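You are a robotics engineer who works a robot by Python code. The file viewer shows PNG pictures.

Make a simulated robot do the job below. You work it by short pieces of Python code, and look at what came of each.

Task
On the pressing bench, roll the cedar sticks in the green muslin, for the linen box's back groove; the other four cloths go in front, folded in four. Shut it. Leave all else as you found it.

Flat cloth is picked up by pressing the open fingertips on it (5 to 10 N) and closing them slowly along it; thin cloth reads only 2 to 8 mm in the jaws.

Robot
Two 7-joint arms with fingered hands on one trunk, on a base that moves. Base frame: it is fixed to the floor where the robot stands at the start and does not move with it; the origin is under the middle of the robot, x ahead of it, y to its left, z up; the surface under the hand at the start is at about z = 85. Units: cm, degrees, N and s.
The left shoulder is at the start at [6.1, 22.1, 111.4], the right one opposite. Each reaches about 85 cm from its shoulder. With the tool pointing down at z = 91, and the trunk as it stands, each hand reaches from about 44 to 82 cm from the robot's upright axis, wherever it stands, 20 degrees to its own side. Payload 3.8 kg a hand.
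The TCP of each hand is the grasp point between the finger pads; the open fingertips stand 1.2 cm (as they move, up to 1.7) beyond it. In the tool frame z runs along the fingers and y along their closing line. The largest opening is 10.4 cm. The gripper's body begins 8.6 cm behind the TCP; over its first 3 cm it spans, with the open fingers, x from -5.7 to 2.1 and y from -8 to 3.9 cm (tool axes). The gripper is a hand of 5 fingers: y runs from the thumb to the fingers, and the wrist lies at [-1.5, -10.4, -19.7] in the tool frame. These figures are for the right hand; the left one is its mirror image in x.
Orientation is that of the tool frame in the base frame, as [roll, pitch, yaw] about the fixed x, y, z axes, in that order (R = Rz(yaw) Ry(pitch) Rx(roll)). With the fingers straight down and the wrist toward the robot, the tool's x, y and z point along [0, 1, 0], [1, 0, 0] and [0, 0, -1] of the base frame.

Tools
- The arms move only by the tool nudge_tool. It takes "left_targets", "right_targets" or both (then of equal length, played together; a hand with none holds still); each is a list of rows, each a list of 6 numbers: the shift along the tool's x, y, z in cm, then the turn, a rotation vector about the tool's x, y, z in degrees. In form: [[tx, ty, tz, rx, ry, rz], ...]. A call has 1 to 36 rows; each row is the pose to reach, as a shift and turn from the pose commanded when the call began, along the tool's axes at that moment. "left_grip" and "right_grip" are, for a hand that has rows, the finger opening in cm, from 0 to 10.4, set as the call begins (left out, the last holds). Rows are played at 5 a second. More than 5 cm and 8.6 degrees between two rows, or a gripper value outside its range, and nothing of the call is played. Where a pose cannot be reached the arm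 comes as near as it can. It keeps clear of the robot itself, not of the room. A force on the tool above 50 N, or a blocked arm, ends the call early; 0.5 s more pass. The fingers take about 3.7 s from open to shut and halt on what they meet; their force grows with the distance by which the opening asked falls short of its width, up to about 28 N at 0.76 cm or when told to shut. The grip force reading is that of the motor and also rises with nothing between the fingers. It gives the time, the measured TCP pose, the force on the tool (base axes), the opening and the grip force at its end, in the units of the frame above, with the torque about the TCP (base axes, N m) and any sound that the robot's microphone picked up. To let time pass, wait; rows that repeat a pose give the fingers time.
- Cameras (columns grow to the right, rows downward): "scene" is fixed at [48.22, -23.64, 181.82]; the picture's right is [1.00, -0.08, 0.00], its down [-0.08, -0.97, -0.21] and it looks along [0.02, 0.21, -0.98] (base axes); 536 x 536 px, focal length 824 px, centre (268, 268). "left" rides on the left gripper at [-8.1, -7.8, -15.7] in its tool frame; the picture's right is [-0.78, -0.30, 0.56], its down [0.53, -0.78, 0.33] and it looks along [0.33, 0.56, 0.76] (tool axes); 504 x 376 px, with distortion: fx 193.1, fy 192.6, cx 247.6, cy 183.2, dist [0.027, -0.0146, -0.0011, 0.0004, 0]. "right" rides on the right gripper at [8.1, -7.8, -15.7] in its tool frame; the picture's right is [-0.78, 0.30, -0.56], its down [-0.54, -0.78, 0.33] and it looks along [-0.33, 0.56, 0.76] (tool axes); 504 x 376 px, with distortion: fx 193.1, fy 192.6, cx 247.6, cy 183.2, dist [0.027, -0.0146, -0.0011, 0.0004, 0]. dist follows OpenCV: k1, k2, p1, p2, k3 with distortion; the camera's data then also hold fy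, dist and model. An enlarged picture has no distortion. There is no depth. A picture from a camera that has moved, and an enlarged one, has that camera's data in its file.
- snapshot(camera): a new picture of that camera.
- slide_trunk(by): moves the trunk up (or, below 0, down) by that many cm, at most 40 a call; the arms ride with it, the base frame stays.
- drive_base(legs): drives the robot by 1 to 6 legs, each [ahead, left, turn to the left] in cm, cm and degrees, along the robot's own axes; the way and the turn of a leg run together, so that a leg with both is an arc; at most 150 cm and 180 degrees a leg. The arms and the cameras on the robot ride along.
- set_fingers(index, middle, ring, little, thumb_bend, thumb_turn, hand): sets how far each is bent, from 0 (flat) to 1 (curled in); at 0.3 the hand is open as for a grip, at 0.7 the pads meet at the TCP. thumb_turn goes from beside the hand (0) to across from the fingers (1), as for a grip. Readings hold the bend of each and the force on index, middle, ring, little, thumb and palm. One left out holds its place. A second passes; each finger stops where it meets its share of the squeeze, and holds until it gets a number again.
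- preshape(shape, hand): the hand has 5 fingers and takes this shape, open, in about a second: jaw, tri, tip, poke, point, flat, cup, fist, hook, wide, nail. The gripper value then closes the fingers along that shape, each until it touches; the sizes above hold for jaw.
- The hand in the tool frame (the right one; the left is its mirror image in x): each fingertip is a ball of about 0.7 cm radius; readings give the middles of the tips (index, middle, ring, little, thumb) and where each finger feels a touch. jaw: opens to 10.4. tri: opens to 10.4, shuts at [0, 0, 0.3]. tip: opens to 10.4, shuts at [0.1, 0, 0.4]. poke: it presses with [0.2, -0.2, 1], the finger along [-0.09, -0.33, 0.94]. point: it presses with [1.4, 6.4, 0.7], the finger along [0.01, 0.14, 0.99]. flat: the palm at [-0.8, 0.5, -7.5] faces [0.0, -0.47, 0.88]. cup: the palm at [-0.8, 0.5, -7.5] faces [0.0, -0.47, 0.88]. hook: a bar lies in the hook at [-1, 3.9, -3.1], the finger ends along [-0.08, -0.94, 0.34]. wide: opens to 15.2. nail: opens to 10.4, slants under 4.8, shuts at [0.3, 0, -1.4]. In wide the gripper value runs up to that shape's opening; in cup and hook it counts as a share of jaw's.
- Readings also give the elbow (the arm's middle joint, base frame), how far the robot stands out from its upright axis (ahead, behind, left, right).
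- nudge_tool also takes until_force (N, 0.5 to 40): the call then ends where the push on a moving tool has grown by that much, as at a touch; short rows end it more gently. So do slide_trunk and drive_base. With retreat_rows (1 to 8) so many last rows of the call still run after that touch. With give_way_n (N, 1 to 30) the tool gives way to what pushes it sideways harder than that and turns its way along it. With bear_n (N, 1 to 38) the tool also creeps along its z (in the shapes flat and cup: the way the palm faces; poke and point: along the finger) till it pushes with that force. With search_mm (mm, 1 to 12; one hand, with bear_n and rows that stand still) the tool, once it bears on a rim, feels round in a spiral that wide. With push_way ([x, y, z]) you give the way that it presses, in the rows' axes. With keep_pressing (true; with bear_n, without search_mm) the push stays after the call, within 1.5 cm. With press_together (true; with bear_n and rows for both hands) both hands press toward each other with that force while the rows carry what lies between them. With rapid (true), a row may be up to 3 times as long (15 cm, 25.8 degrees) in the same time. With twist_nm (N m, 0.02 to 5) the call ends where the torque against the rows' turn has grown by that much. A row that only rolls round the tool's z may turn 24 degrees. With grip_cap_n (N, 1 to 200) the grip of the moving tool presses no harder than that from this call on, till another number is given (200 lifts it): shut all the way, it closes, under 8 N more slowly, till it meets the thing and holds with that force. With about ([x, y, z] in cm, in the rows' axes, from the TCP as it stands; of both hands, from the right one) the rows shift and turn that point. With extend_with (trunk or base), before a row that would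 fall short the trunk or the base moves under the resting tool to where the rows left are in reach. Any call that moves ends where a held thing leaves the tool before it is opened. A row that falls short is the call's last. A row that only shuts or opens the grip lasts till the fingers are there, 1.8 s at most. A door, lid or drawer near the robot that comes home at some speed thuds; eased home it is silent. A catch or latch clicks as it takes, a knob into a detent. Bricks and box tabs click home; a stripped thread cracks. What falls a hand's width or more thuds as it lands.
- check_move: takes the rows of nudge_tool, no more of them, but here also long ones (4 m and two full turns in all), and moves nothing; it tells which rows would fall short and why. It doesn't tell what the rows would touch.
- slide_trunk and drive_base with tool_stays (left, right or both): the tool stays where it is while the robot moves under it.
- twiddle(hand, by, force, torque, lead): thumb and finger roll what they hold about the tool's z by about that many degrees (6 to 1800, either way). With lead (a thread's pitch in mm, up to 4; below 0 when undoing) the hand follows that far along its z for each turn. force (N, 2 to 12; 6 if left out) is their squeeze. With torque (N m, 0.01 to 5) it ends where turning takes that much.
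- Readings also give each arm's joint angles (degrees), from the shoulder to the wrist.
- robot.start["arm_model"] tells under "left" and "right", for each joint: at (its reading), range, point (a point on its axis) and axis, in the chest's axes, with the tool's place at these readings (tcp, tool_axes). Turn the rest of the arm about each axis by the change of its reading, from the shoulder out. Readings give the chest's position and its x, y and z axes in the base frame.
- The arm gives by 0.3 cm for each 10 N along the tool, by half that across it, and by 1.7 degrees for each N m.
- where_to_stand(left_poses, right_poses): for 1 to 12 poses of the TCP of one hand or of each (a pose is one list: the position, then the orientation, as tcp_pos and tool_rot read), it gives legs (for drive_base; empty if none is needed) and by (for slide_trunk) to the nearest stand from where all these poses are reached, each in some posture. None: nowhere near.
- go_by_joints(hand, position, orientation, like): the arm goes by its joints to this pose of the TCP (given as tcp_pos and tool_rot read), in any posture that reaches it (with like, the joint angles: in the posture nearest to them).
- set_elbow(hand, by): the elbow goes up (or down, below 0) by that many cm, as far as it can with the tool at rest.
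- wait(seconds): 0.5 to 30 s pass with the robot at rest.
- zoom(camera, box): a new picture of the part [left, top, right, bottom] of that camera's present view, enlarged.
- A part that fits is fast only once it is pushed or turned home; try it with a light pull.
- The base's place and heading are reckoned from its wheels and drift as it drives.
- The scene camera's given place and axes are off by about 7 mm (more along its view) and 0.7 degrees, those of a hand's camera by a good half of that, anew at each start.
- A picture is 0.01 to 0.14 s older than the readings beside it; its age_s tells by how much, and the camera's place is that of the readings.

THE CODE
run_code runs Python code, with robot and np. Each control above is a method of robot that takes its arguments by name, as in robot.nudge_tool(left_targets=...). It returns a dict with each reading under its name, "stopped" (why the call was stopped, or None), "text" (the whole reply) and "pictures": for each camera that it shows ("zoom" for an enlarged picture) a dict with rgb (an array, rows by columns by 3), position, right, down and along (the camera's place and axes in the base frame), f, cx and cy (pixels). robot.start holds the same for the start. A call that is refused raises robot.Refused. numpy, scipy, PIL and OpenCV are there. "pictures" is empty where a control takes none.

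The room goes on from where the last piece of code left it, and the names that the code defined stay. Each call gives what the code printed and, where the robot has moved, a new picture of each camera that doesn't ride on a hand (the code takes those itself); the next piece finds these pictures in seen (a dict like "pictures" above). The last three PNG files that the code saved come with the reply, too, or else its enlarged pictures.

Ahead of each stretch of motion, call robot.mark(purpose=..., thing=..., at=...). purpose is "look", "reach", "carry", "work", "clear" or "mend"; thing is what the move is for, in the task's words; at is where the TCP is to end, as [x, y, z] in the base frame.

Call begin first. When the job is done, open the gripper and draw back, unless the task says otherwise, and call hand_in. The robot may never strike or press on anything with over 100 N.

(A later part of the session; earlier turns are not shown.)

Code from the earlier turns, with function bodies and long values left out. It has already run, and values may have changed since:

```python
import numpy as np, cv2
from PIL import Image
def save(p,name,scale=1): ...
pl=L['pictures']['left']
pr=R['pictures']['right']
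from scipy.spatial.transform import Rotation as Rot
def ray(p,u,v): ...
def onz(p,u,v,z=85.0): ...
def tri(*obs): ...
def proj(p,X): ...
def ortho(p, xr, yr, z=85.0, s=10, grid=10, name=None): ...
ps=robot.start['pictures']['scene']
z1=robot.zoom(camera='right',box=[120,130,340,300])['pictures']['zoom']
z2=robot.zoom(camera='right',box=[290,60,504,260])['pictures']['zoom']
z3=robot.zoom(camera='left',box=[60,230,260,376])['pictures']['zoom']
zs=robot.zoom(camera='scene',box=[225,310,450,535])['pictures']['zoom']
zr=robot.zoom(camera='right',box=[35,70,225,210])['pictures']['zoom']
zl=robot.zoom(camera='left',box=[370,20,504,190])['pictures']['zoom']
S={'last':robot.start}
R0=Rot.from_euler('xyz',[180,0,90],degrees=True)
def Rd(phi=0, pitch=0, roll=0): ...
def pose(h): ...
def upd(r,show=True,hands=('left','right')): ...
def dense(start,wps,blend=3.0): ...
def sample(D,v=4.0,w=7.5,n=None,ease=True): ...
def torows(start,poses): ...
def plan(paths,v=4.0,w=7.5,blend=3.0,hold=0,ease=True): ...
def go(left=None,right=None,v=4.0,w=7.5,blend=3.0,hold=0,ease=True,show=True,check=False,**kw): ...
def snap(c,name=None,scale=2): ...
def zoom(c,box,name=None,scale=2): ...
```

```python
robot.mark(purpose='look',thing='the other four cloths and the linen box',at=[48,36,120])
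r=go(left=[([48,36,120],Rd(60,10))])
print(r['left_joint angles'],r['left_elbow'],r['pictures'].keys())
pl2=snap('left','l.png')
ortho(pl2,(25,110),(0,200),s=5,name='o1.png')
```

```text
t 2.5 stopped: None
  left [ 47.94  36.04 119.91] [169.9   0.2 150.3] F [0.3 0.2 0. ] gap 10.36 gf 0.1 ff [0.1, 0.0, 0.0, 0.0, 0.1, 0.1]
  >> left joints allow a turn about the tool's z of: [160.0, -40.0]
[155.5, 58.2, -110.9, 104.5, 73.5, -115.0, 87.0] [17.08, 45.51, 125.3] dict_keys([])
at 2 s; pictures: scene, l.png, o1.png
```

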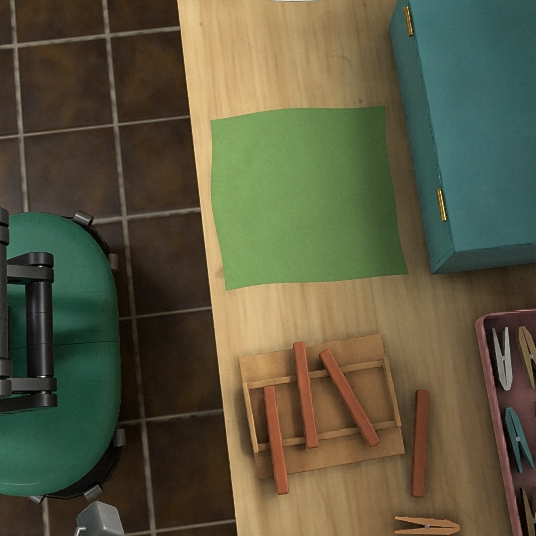

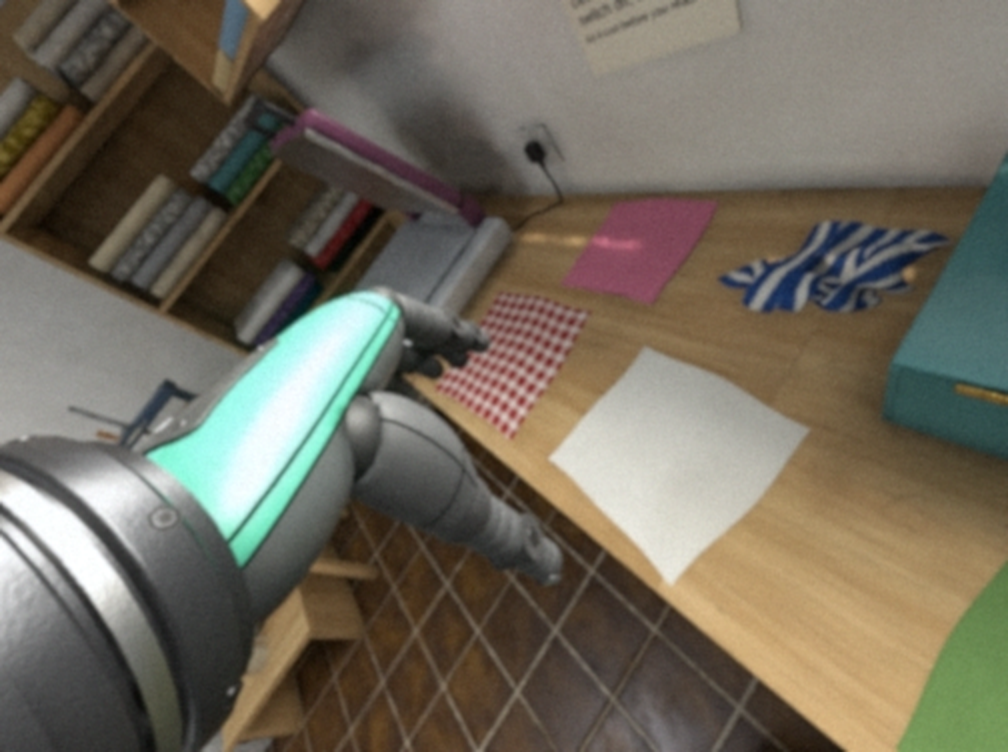

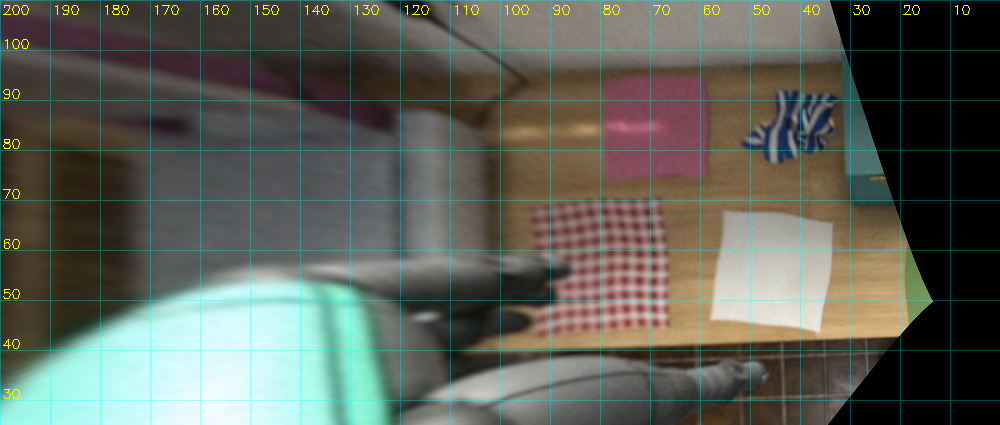

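```python
za=zoom('left',[345,80,504,200],'z1.png')
zb=zoom('left',[200,70,400,220],'z2.png')
zc=zoom('left',[260,160,440,300],'z3.png')
```

```text
at 2 s; pictures: z1.png, z2.png, z3.png
```

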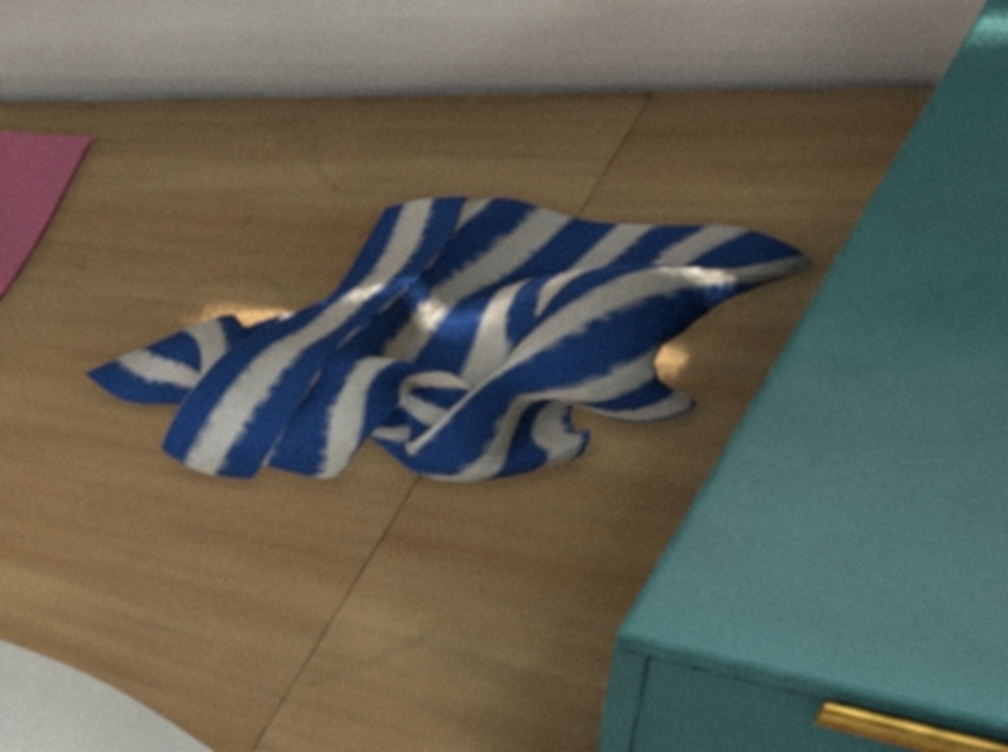

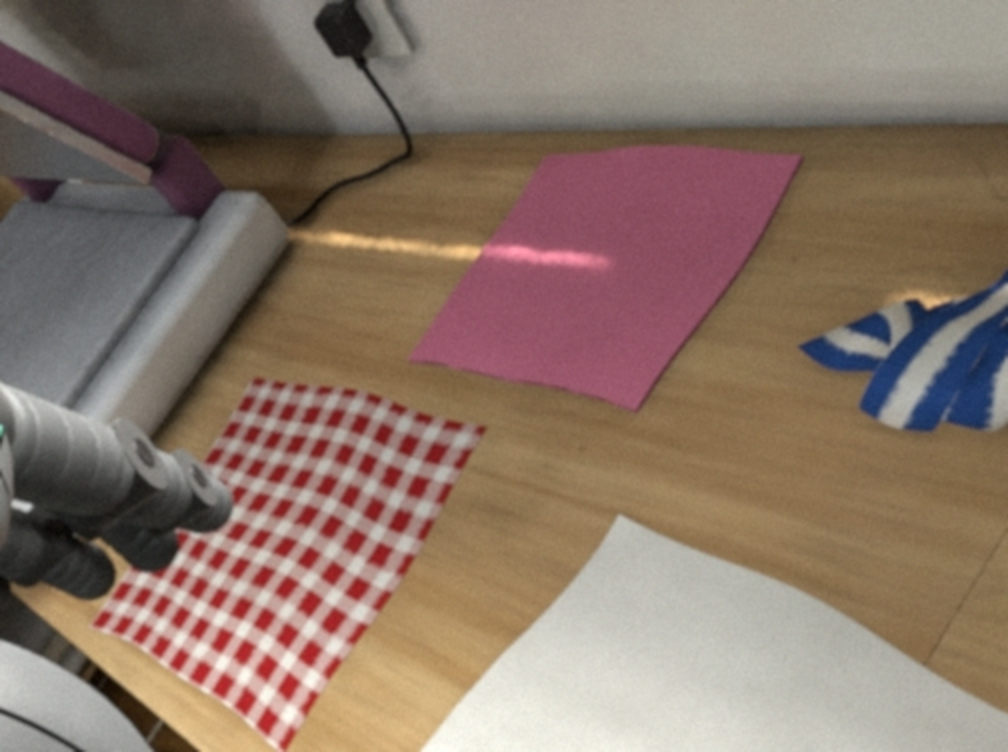

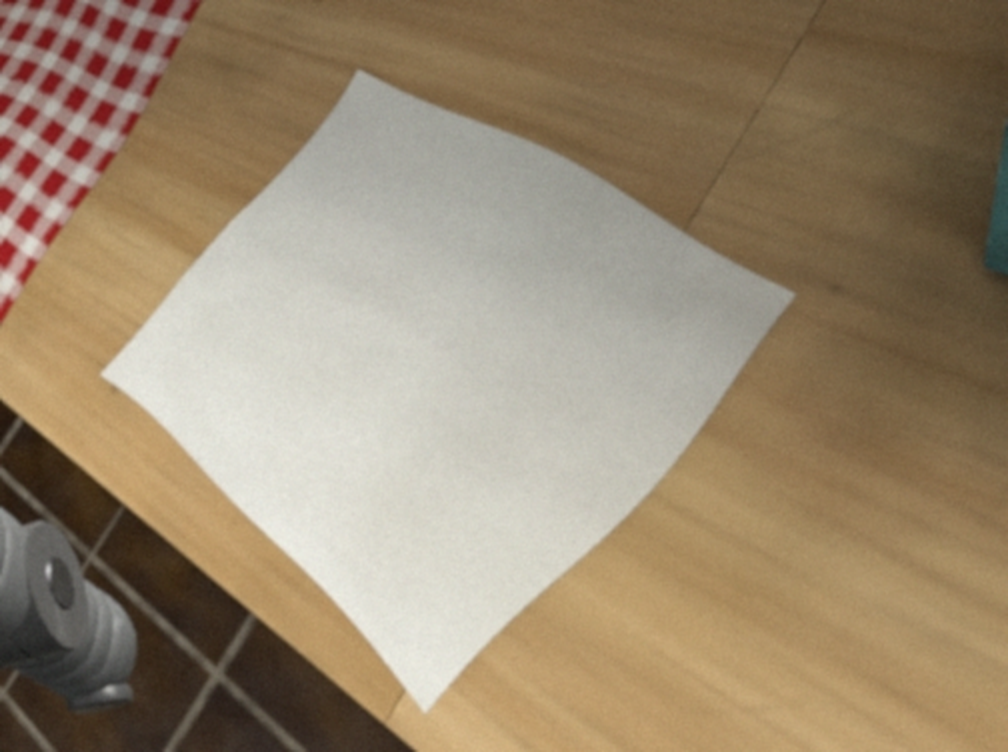

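```python
from scipy.optimize import least_squares
def adj(p,e):
    # e: shift (camera axes, cm) and turn (camera axes, deg)
    q=dict(p); M=np.stack([p['right'],p['down'],p['along']],1).astype(float)
    q['position']=np.asarray(p['position'])+M@e[:3]
    M2=M@Rot.from_rotvec(np.radians(e[3:6])).as_matrix()
    q['right'],q['down'],q['along']=M2[:,0],M2[:,1],M2[:,2]
    return q
def crop(p,box,name,s=6,marks=()):
    im=Image.fromarray(np.asarray(p['rgb']).astype(np.uint8)).crop(box); im=im.resize((im.width*s,im.height*s),Image.BICUBIC)
    a=np.array(im)
    for u,v in marks: cv2.circle(a,(int((u+.5-box[0])*s),int((v+.5-box[1])*s)),4,(255,255,0),1)
    Image.fromarray(a).save(name)
def tips(r,h):
    p=np.array(r[h+'_tcp_pos']); q=Rot.from_euler('xyz',r[h+'_tool_rot'],degrees=True)
    return p+q.apply(np.array(r[h+'_fingertips']))
T=tips(robot.start,'left'); print(T)
m=list(zip(*proj(ps,T))); print(m); crop(ps,(150,10,330,110),'c1.png',6,m)
m=list(zip(*proj(pl,T))); print(m); crop(pl,(170,130,310,310),'c2.png',6,m)
T=tips(robot.start,'right'); m=list(zip(*proj(pr,T))); print(m); crop(pr,(190,130,330,310),'c3.png',6,m)
h=lambda u,v:(u/2,v/2)
for n,a,b,c in [('A+',(211,365),(290,421),(822,552)),('A-',(277,874),(688,608),None),('B+',(353,155),(211,222),(583,553)),('B-',(417,652),(615,446),(968,327)),('C+',(473,200),(331,193),(560,484)),('C-',(713,637),(733,318),(775,222)),('D+',(942,383),(682,149),(486,269)),('D-',(920,886),(910,362),(845,82))]:
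    o=[(zs,*h(*a)),(zr,*h(*b))]+([(zl,*h(*c))] if c else [])
    print(n,tri(*o))
```

```text
[[ 54.07  11.22 107.77]
 [ 54.1   12.96 107.67]
 [ 54.3   14.57 108.04]
 [ 54.    16.16 109.89]
 [ 42.41  11.87 107.86]]
[(np.float64(299.22499482199925), np.float64(70.89837750751539)), (np.float64(297.89607780729483), np.float64(54.77378013873712)), (np.float64(298.6311847877269), np.float64(37.63158384637023)), (np.float64(294.643065881067), np.float64(13.326151923319742)), (np.float64(178.38060669448544), np.float64(73.29428774015668))]
[(np.float64(239.73265395345763), np.float64(172.44083837609338)), (np.float64(229.01103769143037), np.float64(180.75084104942286)), (np.float64(216.74963028740126), np.float64(185.6975139716647)), (np.float64(196.43089491312656), np.float64(190.15476166201347)), (np.float64(273.1334712028538), np.float64(282.1265847417151))]
[(np.float64(256.05032399476335), np.float64(173.96434726827417)), (np.float64(266.8520813195719), np.float64(181.0659664339638)), (np.float64(279.3156844451735), np.float64(186.8400230419285)), (np.float64(300.0079411763044), np.float64(190.22633380365235)), (np.float64(223.80554923331488), np.float64(283.0935327441299))]
A+ (array([ 49.72, -16.47,  86.53]), [1.22, 0.86, 0.73])
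A- (array([ 49.29, -28.22,  92.36]), [0.73, 0.73])
B+ (array([ 53.35, -11.85,  87.35]), [1.05, 0.73, 0.73])
B- (array([ 53.86, -23.45,  87.29]), [1.24, 1.02, 0.76])
C+ (array([ 56.09, -13.12,  87.47]), [1.07, 0.78, 0.78])
C- (array([ 60.71, -23.72,  87.41]), [1.14, 0.9, 0.75])
D+ (array([ 66.94, -18.35,  86.24]), [0.98, 0.71, 0.74])
D- (array([ 65.04, -29.77,  86.01]), [1.16, 0.99, 0.72])
at 2 s; pictures: c1.png, c2.png, c3.png
```

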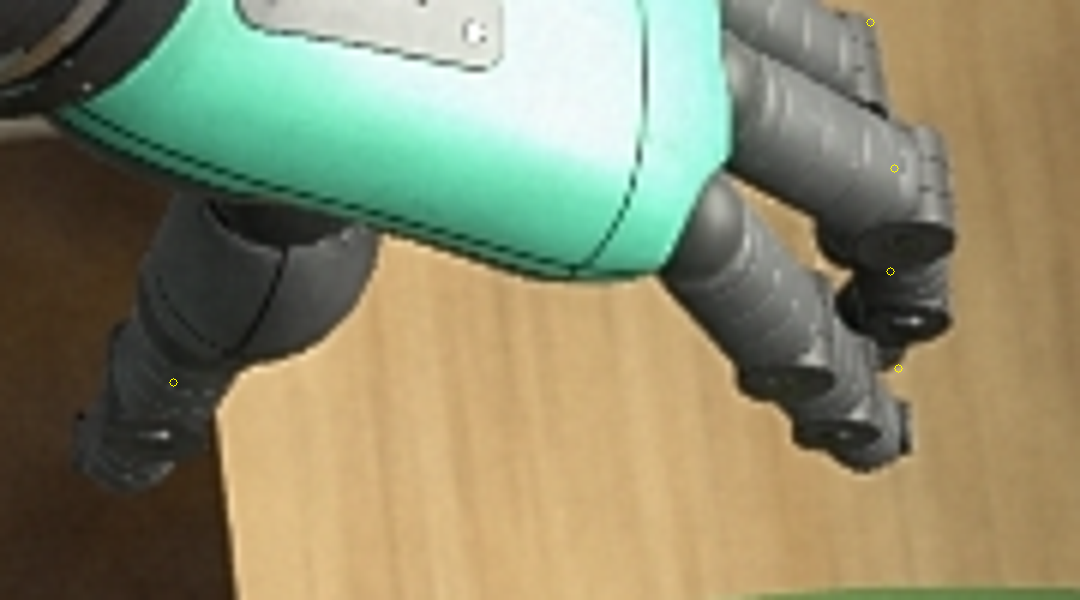

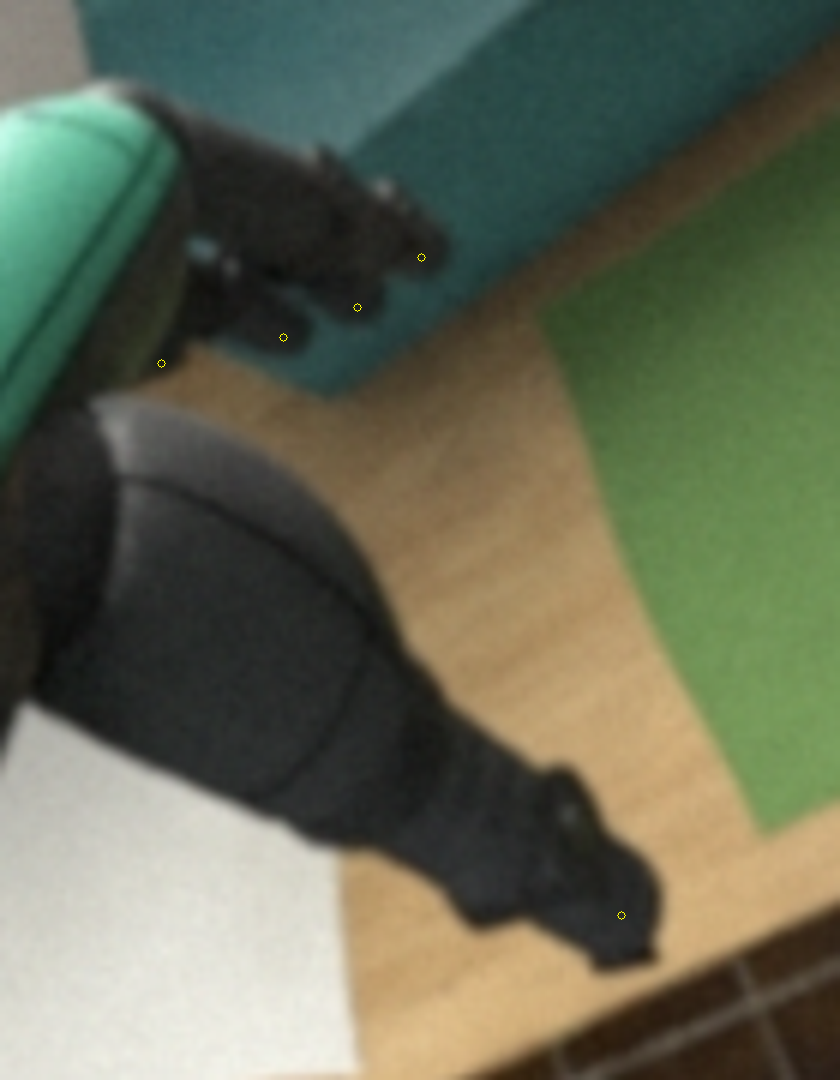

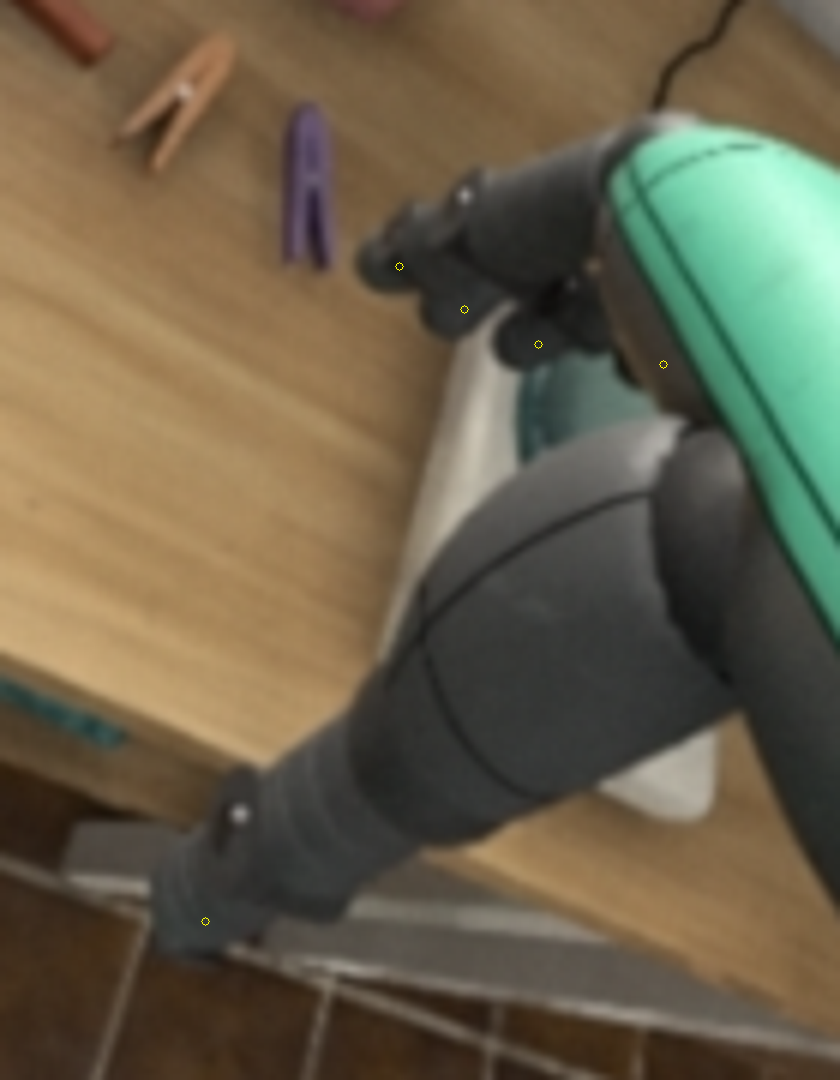

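```python
OBS={}   # name -> list of (cam, picture, u, v)
FIX=[]   # (cam, picture, u, v, X, sigma_px)
ONT=set()
def ob(n,*o,table=False):
    OBS.setdefault(n,[]).extend(o)
    if table: ONT.add(n)
for n,a,b,c in [('A+',(211,365),(290,421),(822,552)),('A-',(277,874),(688,608),None),('B+',(353,155),(211,222),(583,553)),('B-',(417,652),(615,446),(968,327)),('C+',(473,200),(331,193),(560,484)),('C-',(713,637),(733,318),(775,222)),('D+',(942,383),(682,149),(486,269)),('D-',(920,886),(910,362),(845,82))]:
    ob(n,('scene',zs,*h(*a)),('right',zr,*h(*b)))
    if c: ob(n,('left',zl,*h(*c)))
ob('rk1',('scene',zs,*h(63,231)),('right',zr,*h(48,447)),('left',zl,*h(778,706)))
ob('rk2',('scene',zs,*h(740,113)),('right',zr,*h(422,84)),('left',zl,*h(387,440)))
ob('rk3',('scene',zs,*h(857,680)),('right',zr,*h(797,310)),('left',zl,*h(714,198)))
ob('rk4',('scene',zs,*h(160,806)),('right',zr,*h(584,678)))
ob('peg',('scene',zs,*h(962,1030)),('right',zr,*h(986,402)),('left',zl,*h(930,11)))
ob('mFR',('scene',ps,408.5,274),('left',zl,*h(191,482)),('right',pr,91,48.5),table=True)
ob('mFL',('scene',ps,385,105.5),('left',pl,260,182.5),table=True)
ob('mNL',('scene',ps,211,120),('left',pl,297.5,268.5),table=True)
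ob('mNR',('scene',ps,226,290.5),('left',pl,417,213),table=True)
ob('wNR',('left',pl,229.5,309.5),('left',zc,*h(426,712)),table=True)
ob('wNL',('left',pl,165.5,324.5),('left',zc,*h(101,374)),table=True)
ob('gNR',('left',pl,146.5,341),('left',zb,*h(285,750)),table=True)
ob('boxRb',('scene',ps,432.5,274),('right',pr,104,41),('left',zl,*h(165,442)),table=True)
ob('boxRt',('scene',ps,453,252),('left',zl,*h(110,288)))
ob('boxLb',('scene',ps,389.5,27),('left',pl,224.5,196.5),('left',pl2,441.5,208.5),table=True)
ob('hingeL',('scene',ps,406.5,7),('left',za,*h(820,716)))
TL=tips(robot.start,'left'); TR=tips(robot.start,'right')
FIX+=[('scene',ps,295,82.5,TL[0],3),('scene',ps,170.8,85.3,TL[4],3)]
FIX+=[('left',pl,u,v,TL[i],1.2) for i,(u,v) in zip((0,1,2,4),[(240.3,171.7),(229.2,179.5),(217.2,184.7),(273,280.8)])]
FIX+=[('right',pr,u,v,TR[i],1.2) for i,(u,v) in zip((0,1,2,4),[(254.2,174),(265,181.2),(277.2,186.8),(221.7,282)])]
CAMS=['scene','left','right']
def bundle(zt0=85.0,zsig=0.5):
    names=list(OBS); X0=np.array([tri(*[o[1:] for o in OBS[n]])[0] if len(OBS[n])>1 else onz(*OBS[n][0][1:]) for n in names])
    keys=sorted({(o[0],tuple(np.round(o[1]['position'],1))) for n in names for o in OBS[n] if o[0]!='scene'})
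    def res(x):
        E=x[:18].reshape(3,6); zt=x[18]; Dk=x[19:19+3*len(keys)].reshape(-1,3); X=x[19+3*len(keys):].reshape(-1,3)
        r=list(E[0]/[.5,.5,.9,.5,.5,.5])+list(E[1]/[.25,.25,.35,.3,.3,.3])+list(E[2]/[.25,.25,.35,.3,.3,.3])+[(zt-zt0)/zsig]+list(Dk.ravel()/0.22)
        for i,n in enumerate(names):
            for c,p,u,v in OBS[n]:
                q=adj(p,E[CAMS.index(c)])
                if c!='scene': q['position']=q['position']+Dk[keys.index((c,tuple(np.round(p['position'],1))))]
                a,b=proj(q,X[i]); sg=max(1.0,p['f']/(824 if c=='scene' else 193)*0.6); r+=[(a-u)/sg,(b-v)/sg]
            if n in ONT: r.append((X[i,2]-zt-0.1)/0.1)
        for c,p,u,v,Xf,sg in FIX:
            a,b=proj(adj(p,E[CAMS.index(c)]),Xf); r+=[(a-u)/sg,(b-v)/sg]
        return np.array(r,float)
    x0=np.r_[np.zeros(18),zt0,np.zeros(3*len(keys)),X0.ravel()]
    s=least_squares(res,x0,loss='soft_l1')
    x=s.x; E=dict(zip(CAMS,x[:18].reshape(3,6)))
    print('rms',np.sqrt((s.fun**2).mean()),'max',abs(s.fun).max(),'table',x[18]); print(E); print(dict(zip(keys,x[19:19+3*len(keys)].reshape(-1,3))))
    return E,dict(zip(names,x[19+3*len(keys):].reshape(-1,3)))
E,PT=bundle()
for n in PT: print(n,PT[n])
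```

```text
rms 0.5729760105069094 max 2.365800099450288 table 84.65217792780676
{'scene': array([-0.11, -0.04,  0.51,  0.82,  0.7 , -0.11]), 'left': array([-0.09,  0.04, -0.12, -0.12,  0.05, -0.69]), 'right': array([ 0.25, -0.07, -0.17, -0.24, -0.17,  0.02])}
{('left', (np.float64(40.6), np.float64(3.8), np.float64(123.8))): array([0.16, 0.09, 0.24]), ('left', (np.float64(49.8), np.float64(23.0), np.float64(134.0))): array([-0.12, -0.08,  0.03]), ('right', (np.float64(37.3), np.float64(-27.4), np.float64(119.5))): array([-0.52,  0.04, -0.1 ])}
A+ [ 50.15 -15.99  86.33]
A- [ 50.59 -27.73  87.94]
B+ [ 53.85 -11.32  87.06]
B- [ 54.32 -23.04  87.15]
C+ [ 56.65 -12.6   87.13]
C- [ 61.29 -23.29  87.19]
D+ [ 67.66 -17.84  85.89]
D- [ 65.65 -29.39  85.88]
rk1 [ 46.76 -12.34  85.12]
rk2 [ 63.63 -10.73  85.02]
rk3 [ 64.88 -24.6   85.2 ]
rk4 [ 48.03 -26.15  85.06]
peg [ 66.32 -32.72  85.67]
mFR [67.86 -3.74 84.72]
mFL [67.46 18.06 84.74]
mNL [45.53 17.77 84.75]
mNR [45.92 -4.01 84.74]
wNR [43.68 35.81 84.76]
wNL [46.01 57.61 84.75]
gNR [44.48 65.91 84.75]
boxRb [70.82 -3.99 84.8 ]
boxRt [70.6  -4.08 96.14]
boxLb [69.41 29.03 84.75]
hingeL [69.18 25.38 95.46]
at 2 s; pictures: none, as the robot has not moved
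```

```python
def C(p,c): return adj(p,E[c])
RA=Rd(2.1,0,-7.8)
gA=np.array([50.3,-20.0,86.35])
hov=gA-RA.apply([0,0,6.0])
robot.mark(purpose='reach',thing='cedar stick',at=list(gA))
r=go(right=[(hov,RA)],v=1.5,right_grip=2.4)
print(r['right_fingertips'],r['right_bend'],r['right_joint angles'])
p1=snap('right','r.png'); s1=snap('scene'); z1=zoom('right',[170,130,330,290],'z1.png'); z2=zoom('scene',[130,280,400,535],'z2.png')
r1=r
```

```text
t 6.0 stopped: None
  right [ 50.26 -19.12  92.37] [-180.     7.7   91.9] F [ 0.6  0.  -0.1] gap 2.38 gf 0.1 ff [0.1, 0.0, 0.0, 0.0, 0.0, 0.0]
  >> right joints allow a turn about the tool's z of: [70.0, -150.0]
[[0.57, 1.87, 0.4], [-1.1, 1.88, 0.34], [-2.71, 2.0, -0.06], [-4.27, 2.18, -1.16], [0.02, -2.01, 0.26]] [0.61, 0.61, 0.61, 0.61, 0.6, 1.0] [-29.1, 134.4, 35.6, 125.3, 68.0, -53.6, 77.6]
at 6 s; pictures: scene, r.png, z1.png, z2.png
```

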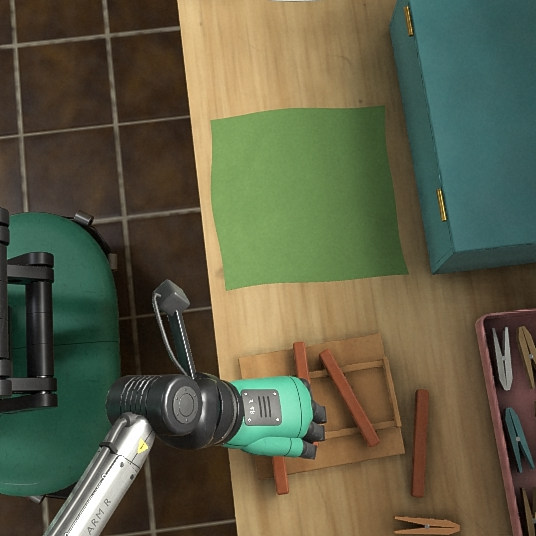

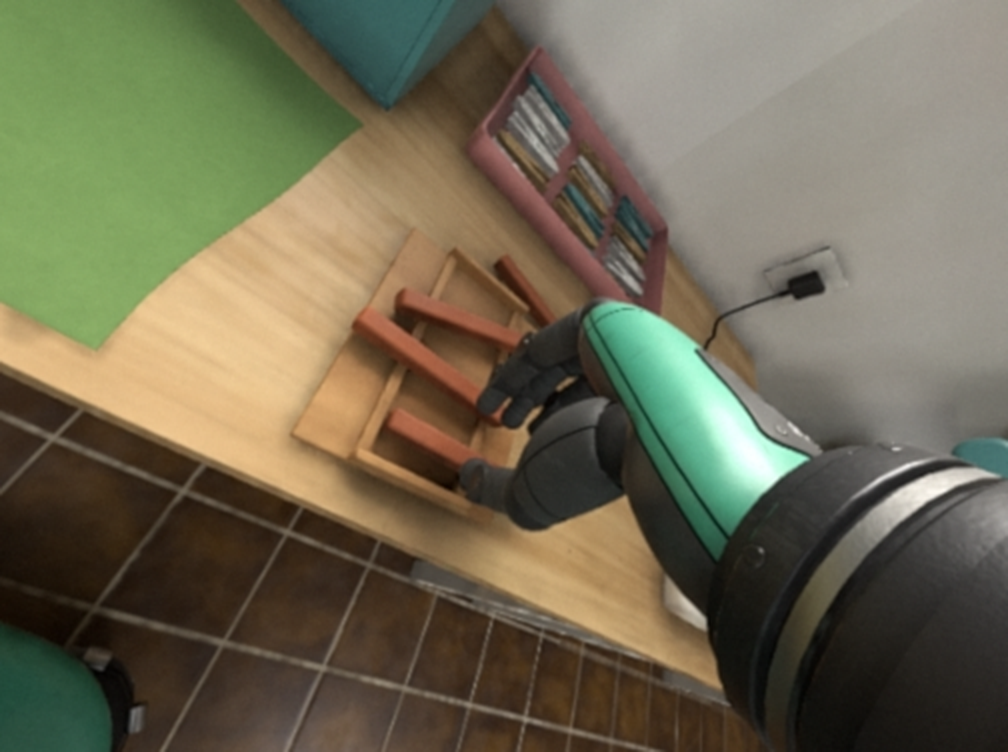

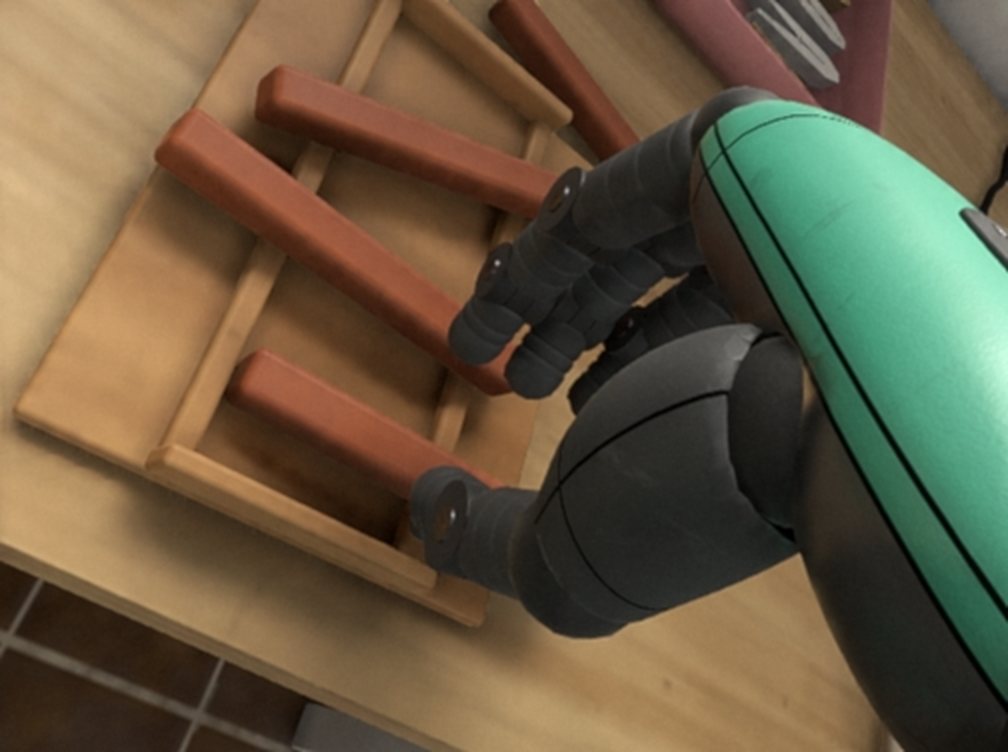

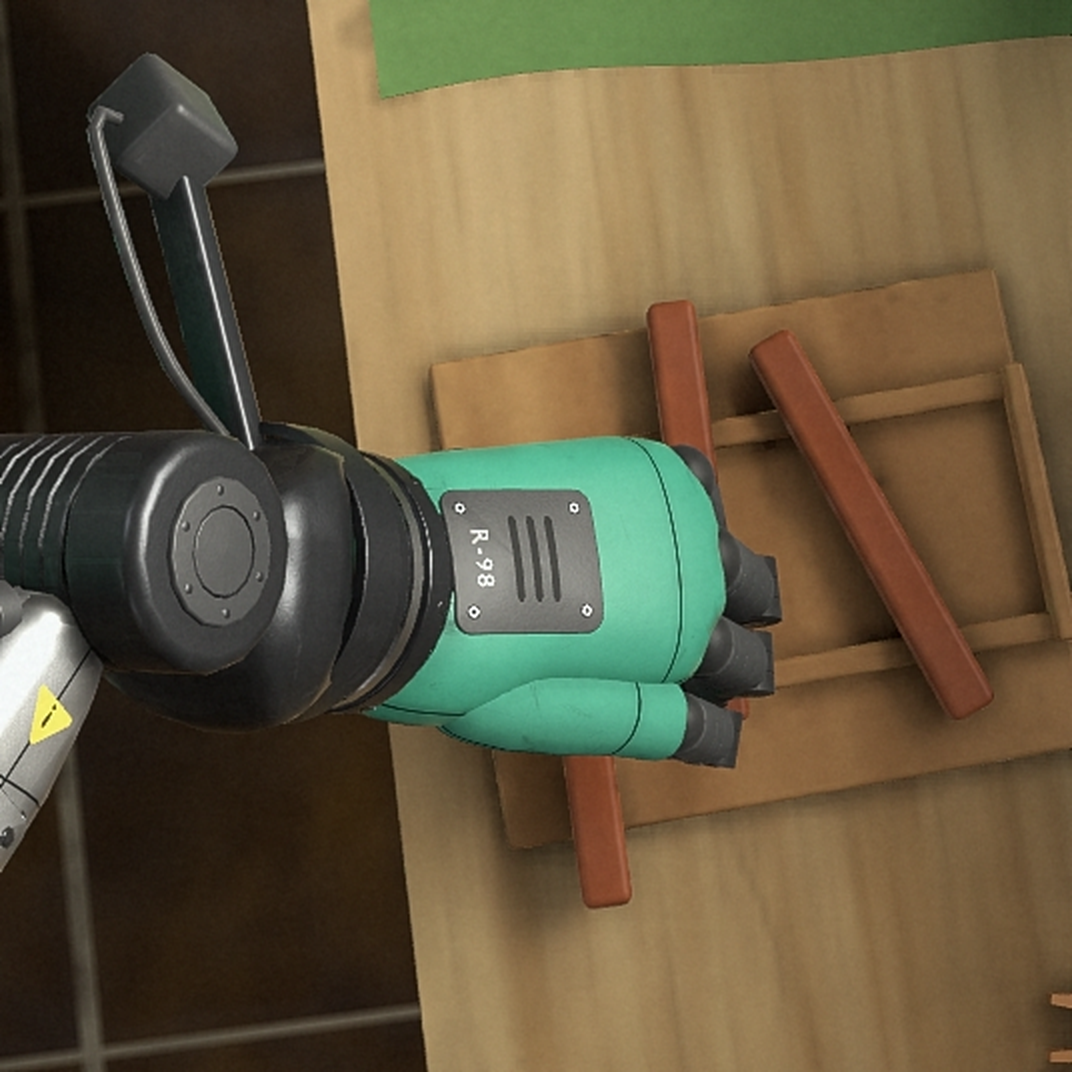

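```python
for n,uv in [('A+',(247,364)),('B+',(177,127)),('C+',(272,76)),('rk1',(14,412)),('rk4',(478,623))]:
    ob(n,('right',z1,*h(*uv)))
ob('mFR',('right',p1,*h(362,125))); ob('mNR',('right',p1,*h(98,349))); ob('boxRb',('right',p1,*h(386,108))); ob('rk2',('right',p1,*h(415,227)))
T=tips(r1,'right'); print(T, np.array(proj(C(z1,'right'),T)).T*2)
FIX+=[('right',z1,*h(478,336),T[0],2.5),('right',z1,*h(534,369),T[1],2.5)]
E,PT=bundle()
for n in PT: print(n,PT[n])
q=C(z1,'right')
print('A+',onz(q,*h(247,364),PT['A+'][2]),'B+',onz(q,*h(177,127),PT['B+'][2]))
print('bar',tri((C(zs,'scene'),*h(95,350)),(q,*h(160,452))),tri((C(zs,'scene'),*h(148,675)),(C(zr,'right'),*h(490,607))),tri((C(zs,'scene'),*h(763,230)),(C(zr,'right'),*h(515,118))),tri((C(zs,'scene'),*h(828,550)),(q,*h(565,112))))
```

```text
[[ 52.11 -18.55  91.9 ]
 [ 52.18 -20.19  92.18]
 [ 52.35 -21.73  92.79]
 [ 52.57 -23.12  94.09]
 [ 48.25 -19.2   92.11]] [[473.05 336.25]
 [531.74 371.6 ]
 [596.06 396.97]
 [678.57 412.67]
 [438.65 508.38]]
rms 0.6272628272590741 max 2.569754252072879 table 84.86211970039994
{'scene': array([-0.16, -0.08,  0.6 ,  0.82,  0.82, -0.24]), 'left': array([-0.08,  0.03, -0.14, -0.13,  0.01, -0.77]), 'right': array([ 0.27, -0.07, -0.19, -0.27, -0.35, -0.08])}
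{('left', (np.float64(40.6), np.float64(3.8), np.float64(123.8))): array([0.31, 0.09, 0.3 ]), ('left', (np.float64(49.8), np.float64(23.0), np.float64(134.0))): array([-0.06, -0.13,  0.03]), ('right', (np.float64(37.3), np.float64(-27.4), np.float64(119.5))): array([-0.19,  0.03,  0.01]), ('right', (np.float64(42.2), np.float64(-9.2), np.float64(106.9))): array([-0.38,  0.02, -0.19])}
A+ [ 50.32 -15.96  86.48]
A- [ 50.78 -27.67  88.14]
B+ [ 54.01 -11.28  87.16]
B- [ 54.51 -22.99  87.31]
C+ [ 56.83 -12.54  87.28]
C- [ 61.46 -23.23  87.35]
D+ [ 67.81 -17.77  86.05]
D- [ 65.83 -29.31  86.04]
rk1 [ 46.93 -12.32  85.28]
rk2 [ 63.77 -10.7   85.25]
rk3 [ 65.05 -24.53  85.36]
rk4 [ 48.24 -26.11  85.36]
peg [ 66.5  -32.63  85.84]
mFR [67.98 -3.72 84.93]
mFL [67.55 18.03 84.95]
mNL [45.67 17.69 84.96]
mNR [46.14 -4.12 84.94]
wNR [43.8  35.7  84.96]
wNL [46.09 57.43 84.96]
gNR [44.55 65.68 84.96]
boxRb [70.95 -3.94 85.06]
boxRt [70.69 -4.03 96.31]
boxLb [69.47 29.   84.96]
hingeL [69.21 25.36 95.61]
A+ [ 50.77 -16.04  86.48] B+ [ 54.47 -11.31  87.16]
bar (array([ 47.64, -15.29,  86.85]), [0.17, 0.17]) (array([ 48.2 , -23.09,  87.51]), [0.04, 0.04]) (array([ 63.81, -13.84,  86.77]), [0.06, 0.06]) (array([ 64.47, -21.32,  87.38]), [0.17, 0.17])
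at 6 s; pictures: none, as the robot has not moved
```

```python
gA=np.array([51.0,-24.8,87.7])
robot.mark(purpose='reach',thing='cedar stick',at=list(gA))
r=go(right=[(gA-RA.apply([0,0,2.8]),RA),(gA,RA)],v=2.0,blend=2)
def grip(hand,g,n=1,**kw):
    hs=['left','right'] if hand=='both' else [hand]
    a={}
    for x in hs: a[x+'_targets']=[[0]*6]*n; a[x+'_grip']=g
    return upd(robot.nudge_tool(**a,**kw),True,hs)
r=grip('right',0,grip_cap_n=12)
print(r['right_fingertips'])
z1=zoom('right',[170,130,330,290],'z1.png')
```

```text
t 7.5 stopped: None
  right [ 50.99 -24.9   87.6 ] [-179.9    7.7   92.3] F [0.3 0.  0.2] gap 2.38 gf 0.0 ff [0.0, 0.0, 0.1, 0.0, 0.0, 0.1]
  >> right joints allow a turn about the tool's z of: [100.0, -30.0]
t 9.0 stopped: None
  right [ 50.98 -24.88  87.65] [180.    7.7  92.4] F [0.  0.3 1.3] gap 0.59 gf 12.2 ff [8.4, 1.8, 2.5, 0.0, 13.1, 0.0]
  >> right joints allow a turn about the tool's z of: [100.0, -30.0]
[[0.47, 1.03, 0.51], [-1.08, 0.93, 0.26], [-2.79, 0.56, 0.18], [-4.33, 0.47, -1.15], [0.16, -1.46, 0.29]]
at 9 s; pictures: scene, z1.png
```

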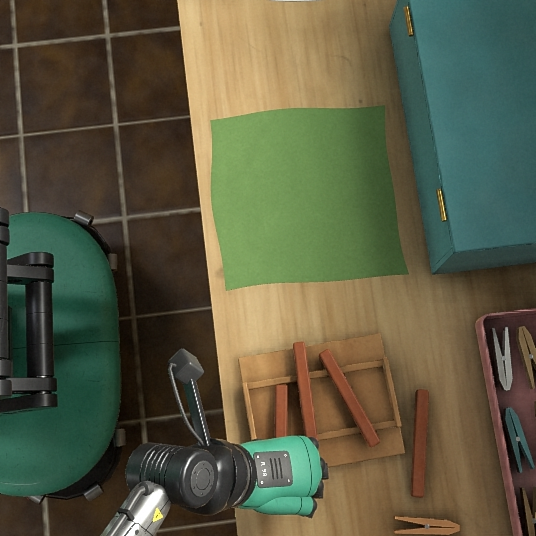

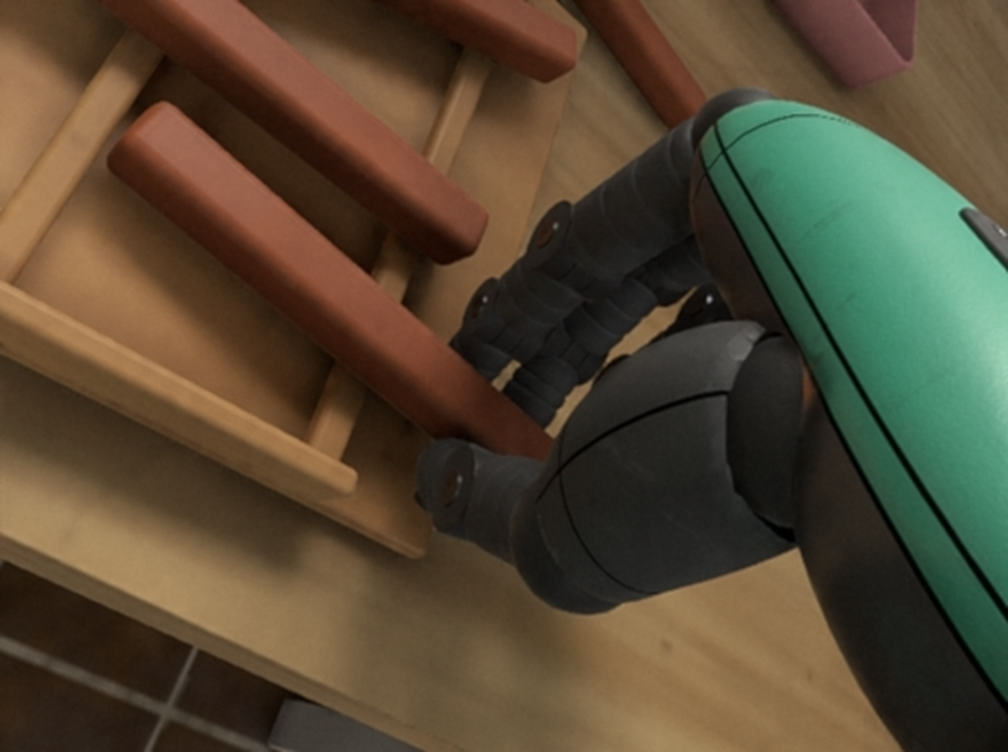

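```python
RP=Rd(9.9)
robot.mark(purpose='carry',thing='cedar stick',at=[56.3,4.0,86.2])
r=go(right=[([51.0,-24.4,93],RA),([56.0,2.5,93],RP),([56.3,4.0,88.2],RP)],v=3.5,blend=3.5)
print(r['right_fingertips'])
z1=zoom('right',[130,110,330,290],'z1.png'); z2=zoom('scene',[190,80,430,320],'z2.png')
```

```text
t 11.3 stopped: None
  right [54.92 -3.43 93.  ] [179.9   1.9  98.1] F [ 0.2 -0.1  0. ] gap 0.59 gf 12.2 ff [8.8, 1.6, 3.1, 0.0, 13.5, 0.1]
  >> right hand out of reach, approached as far as the arm can: row 9 (row 9: joint 1, 2 at its end (1 is at the shoulder); short by 3.1 cm and 1.0 degrees)
  >> right joints allow a turn about the tool's z of: [0.0, -70.0]
[[0.72, 0.86, 0.52], [-1.05, 0.91, 0.37], [-2.79, 0.56, 0.18], [-4.33, 0.47, -1.15], [0.08, -1.47, 0.26]]
at 11 s; pictures: scene, z1.png, z2.png
```

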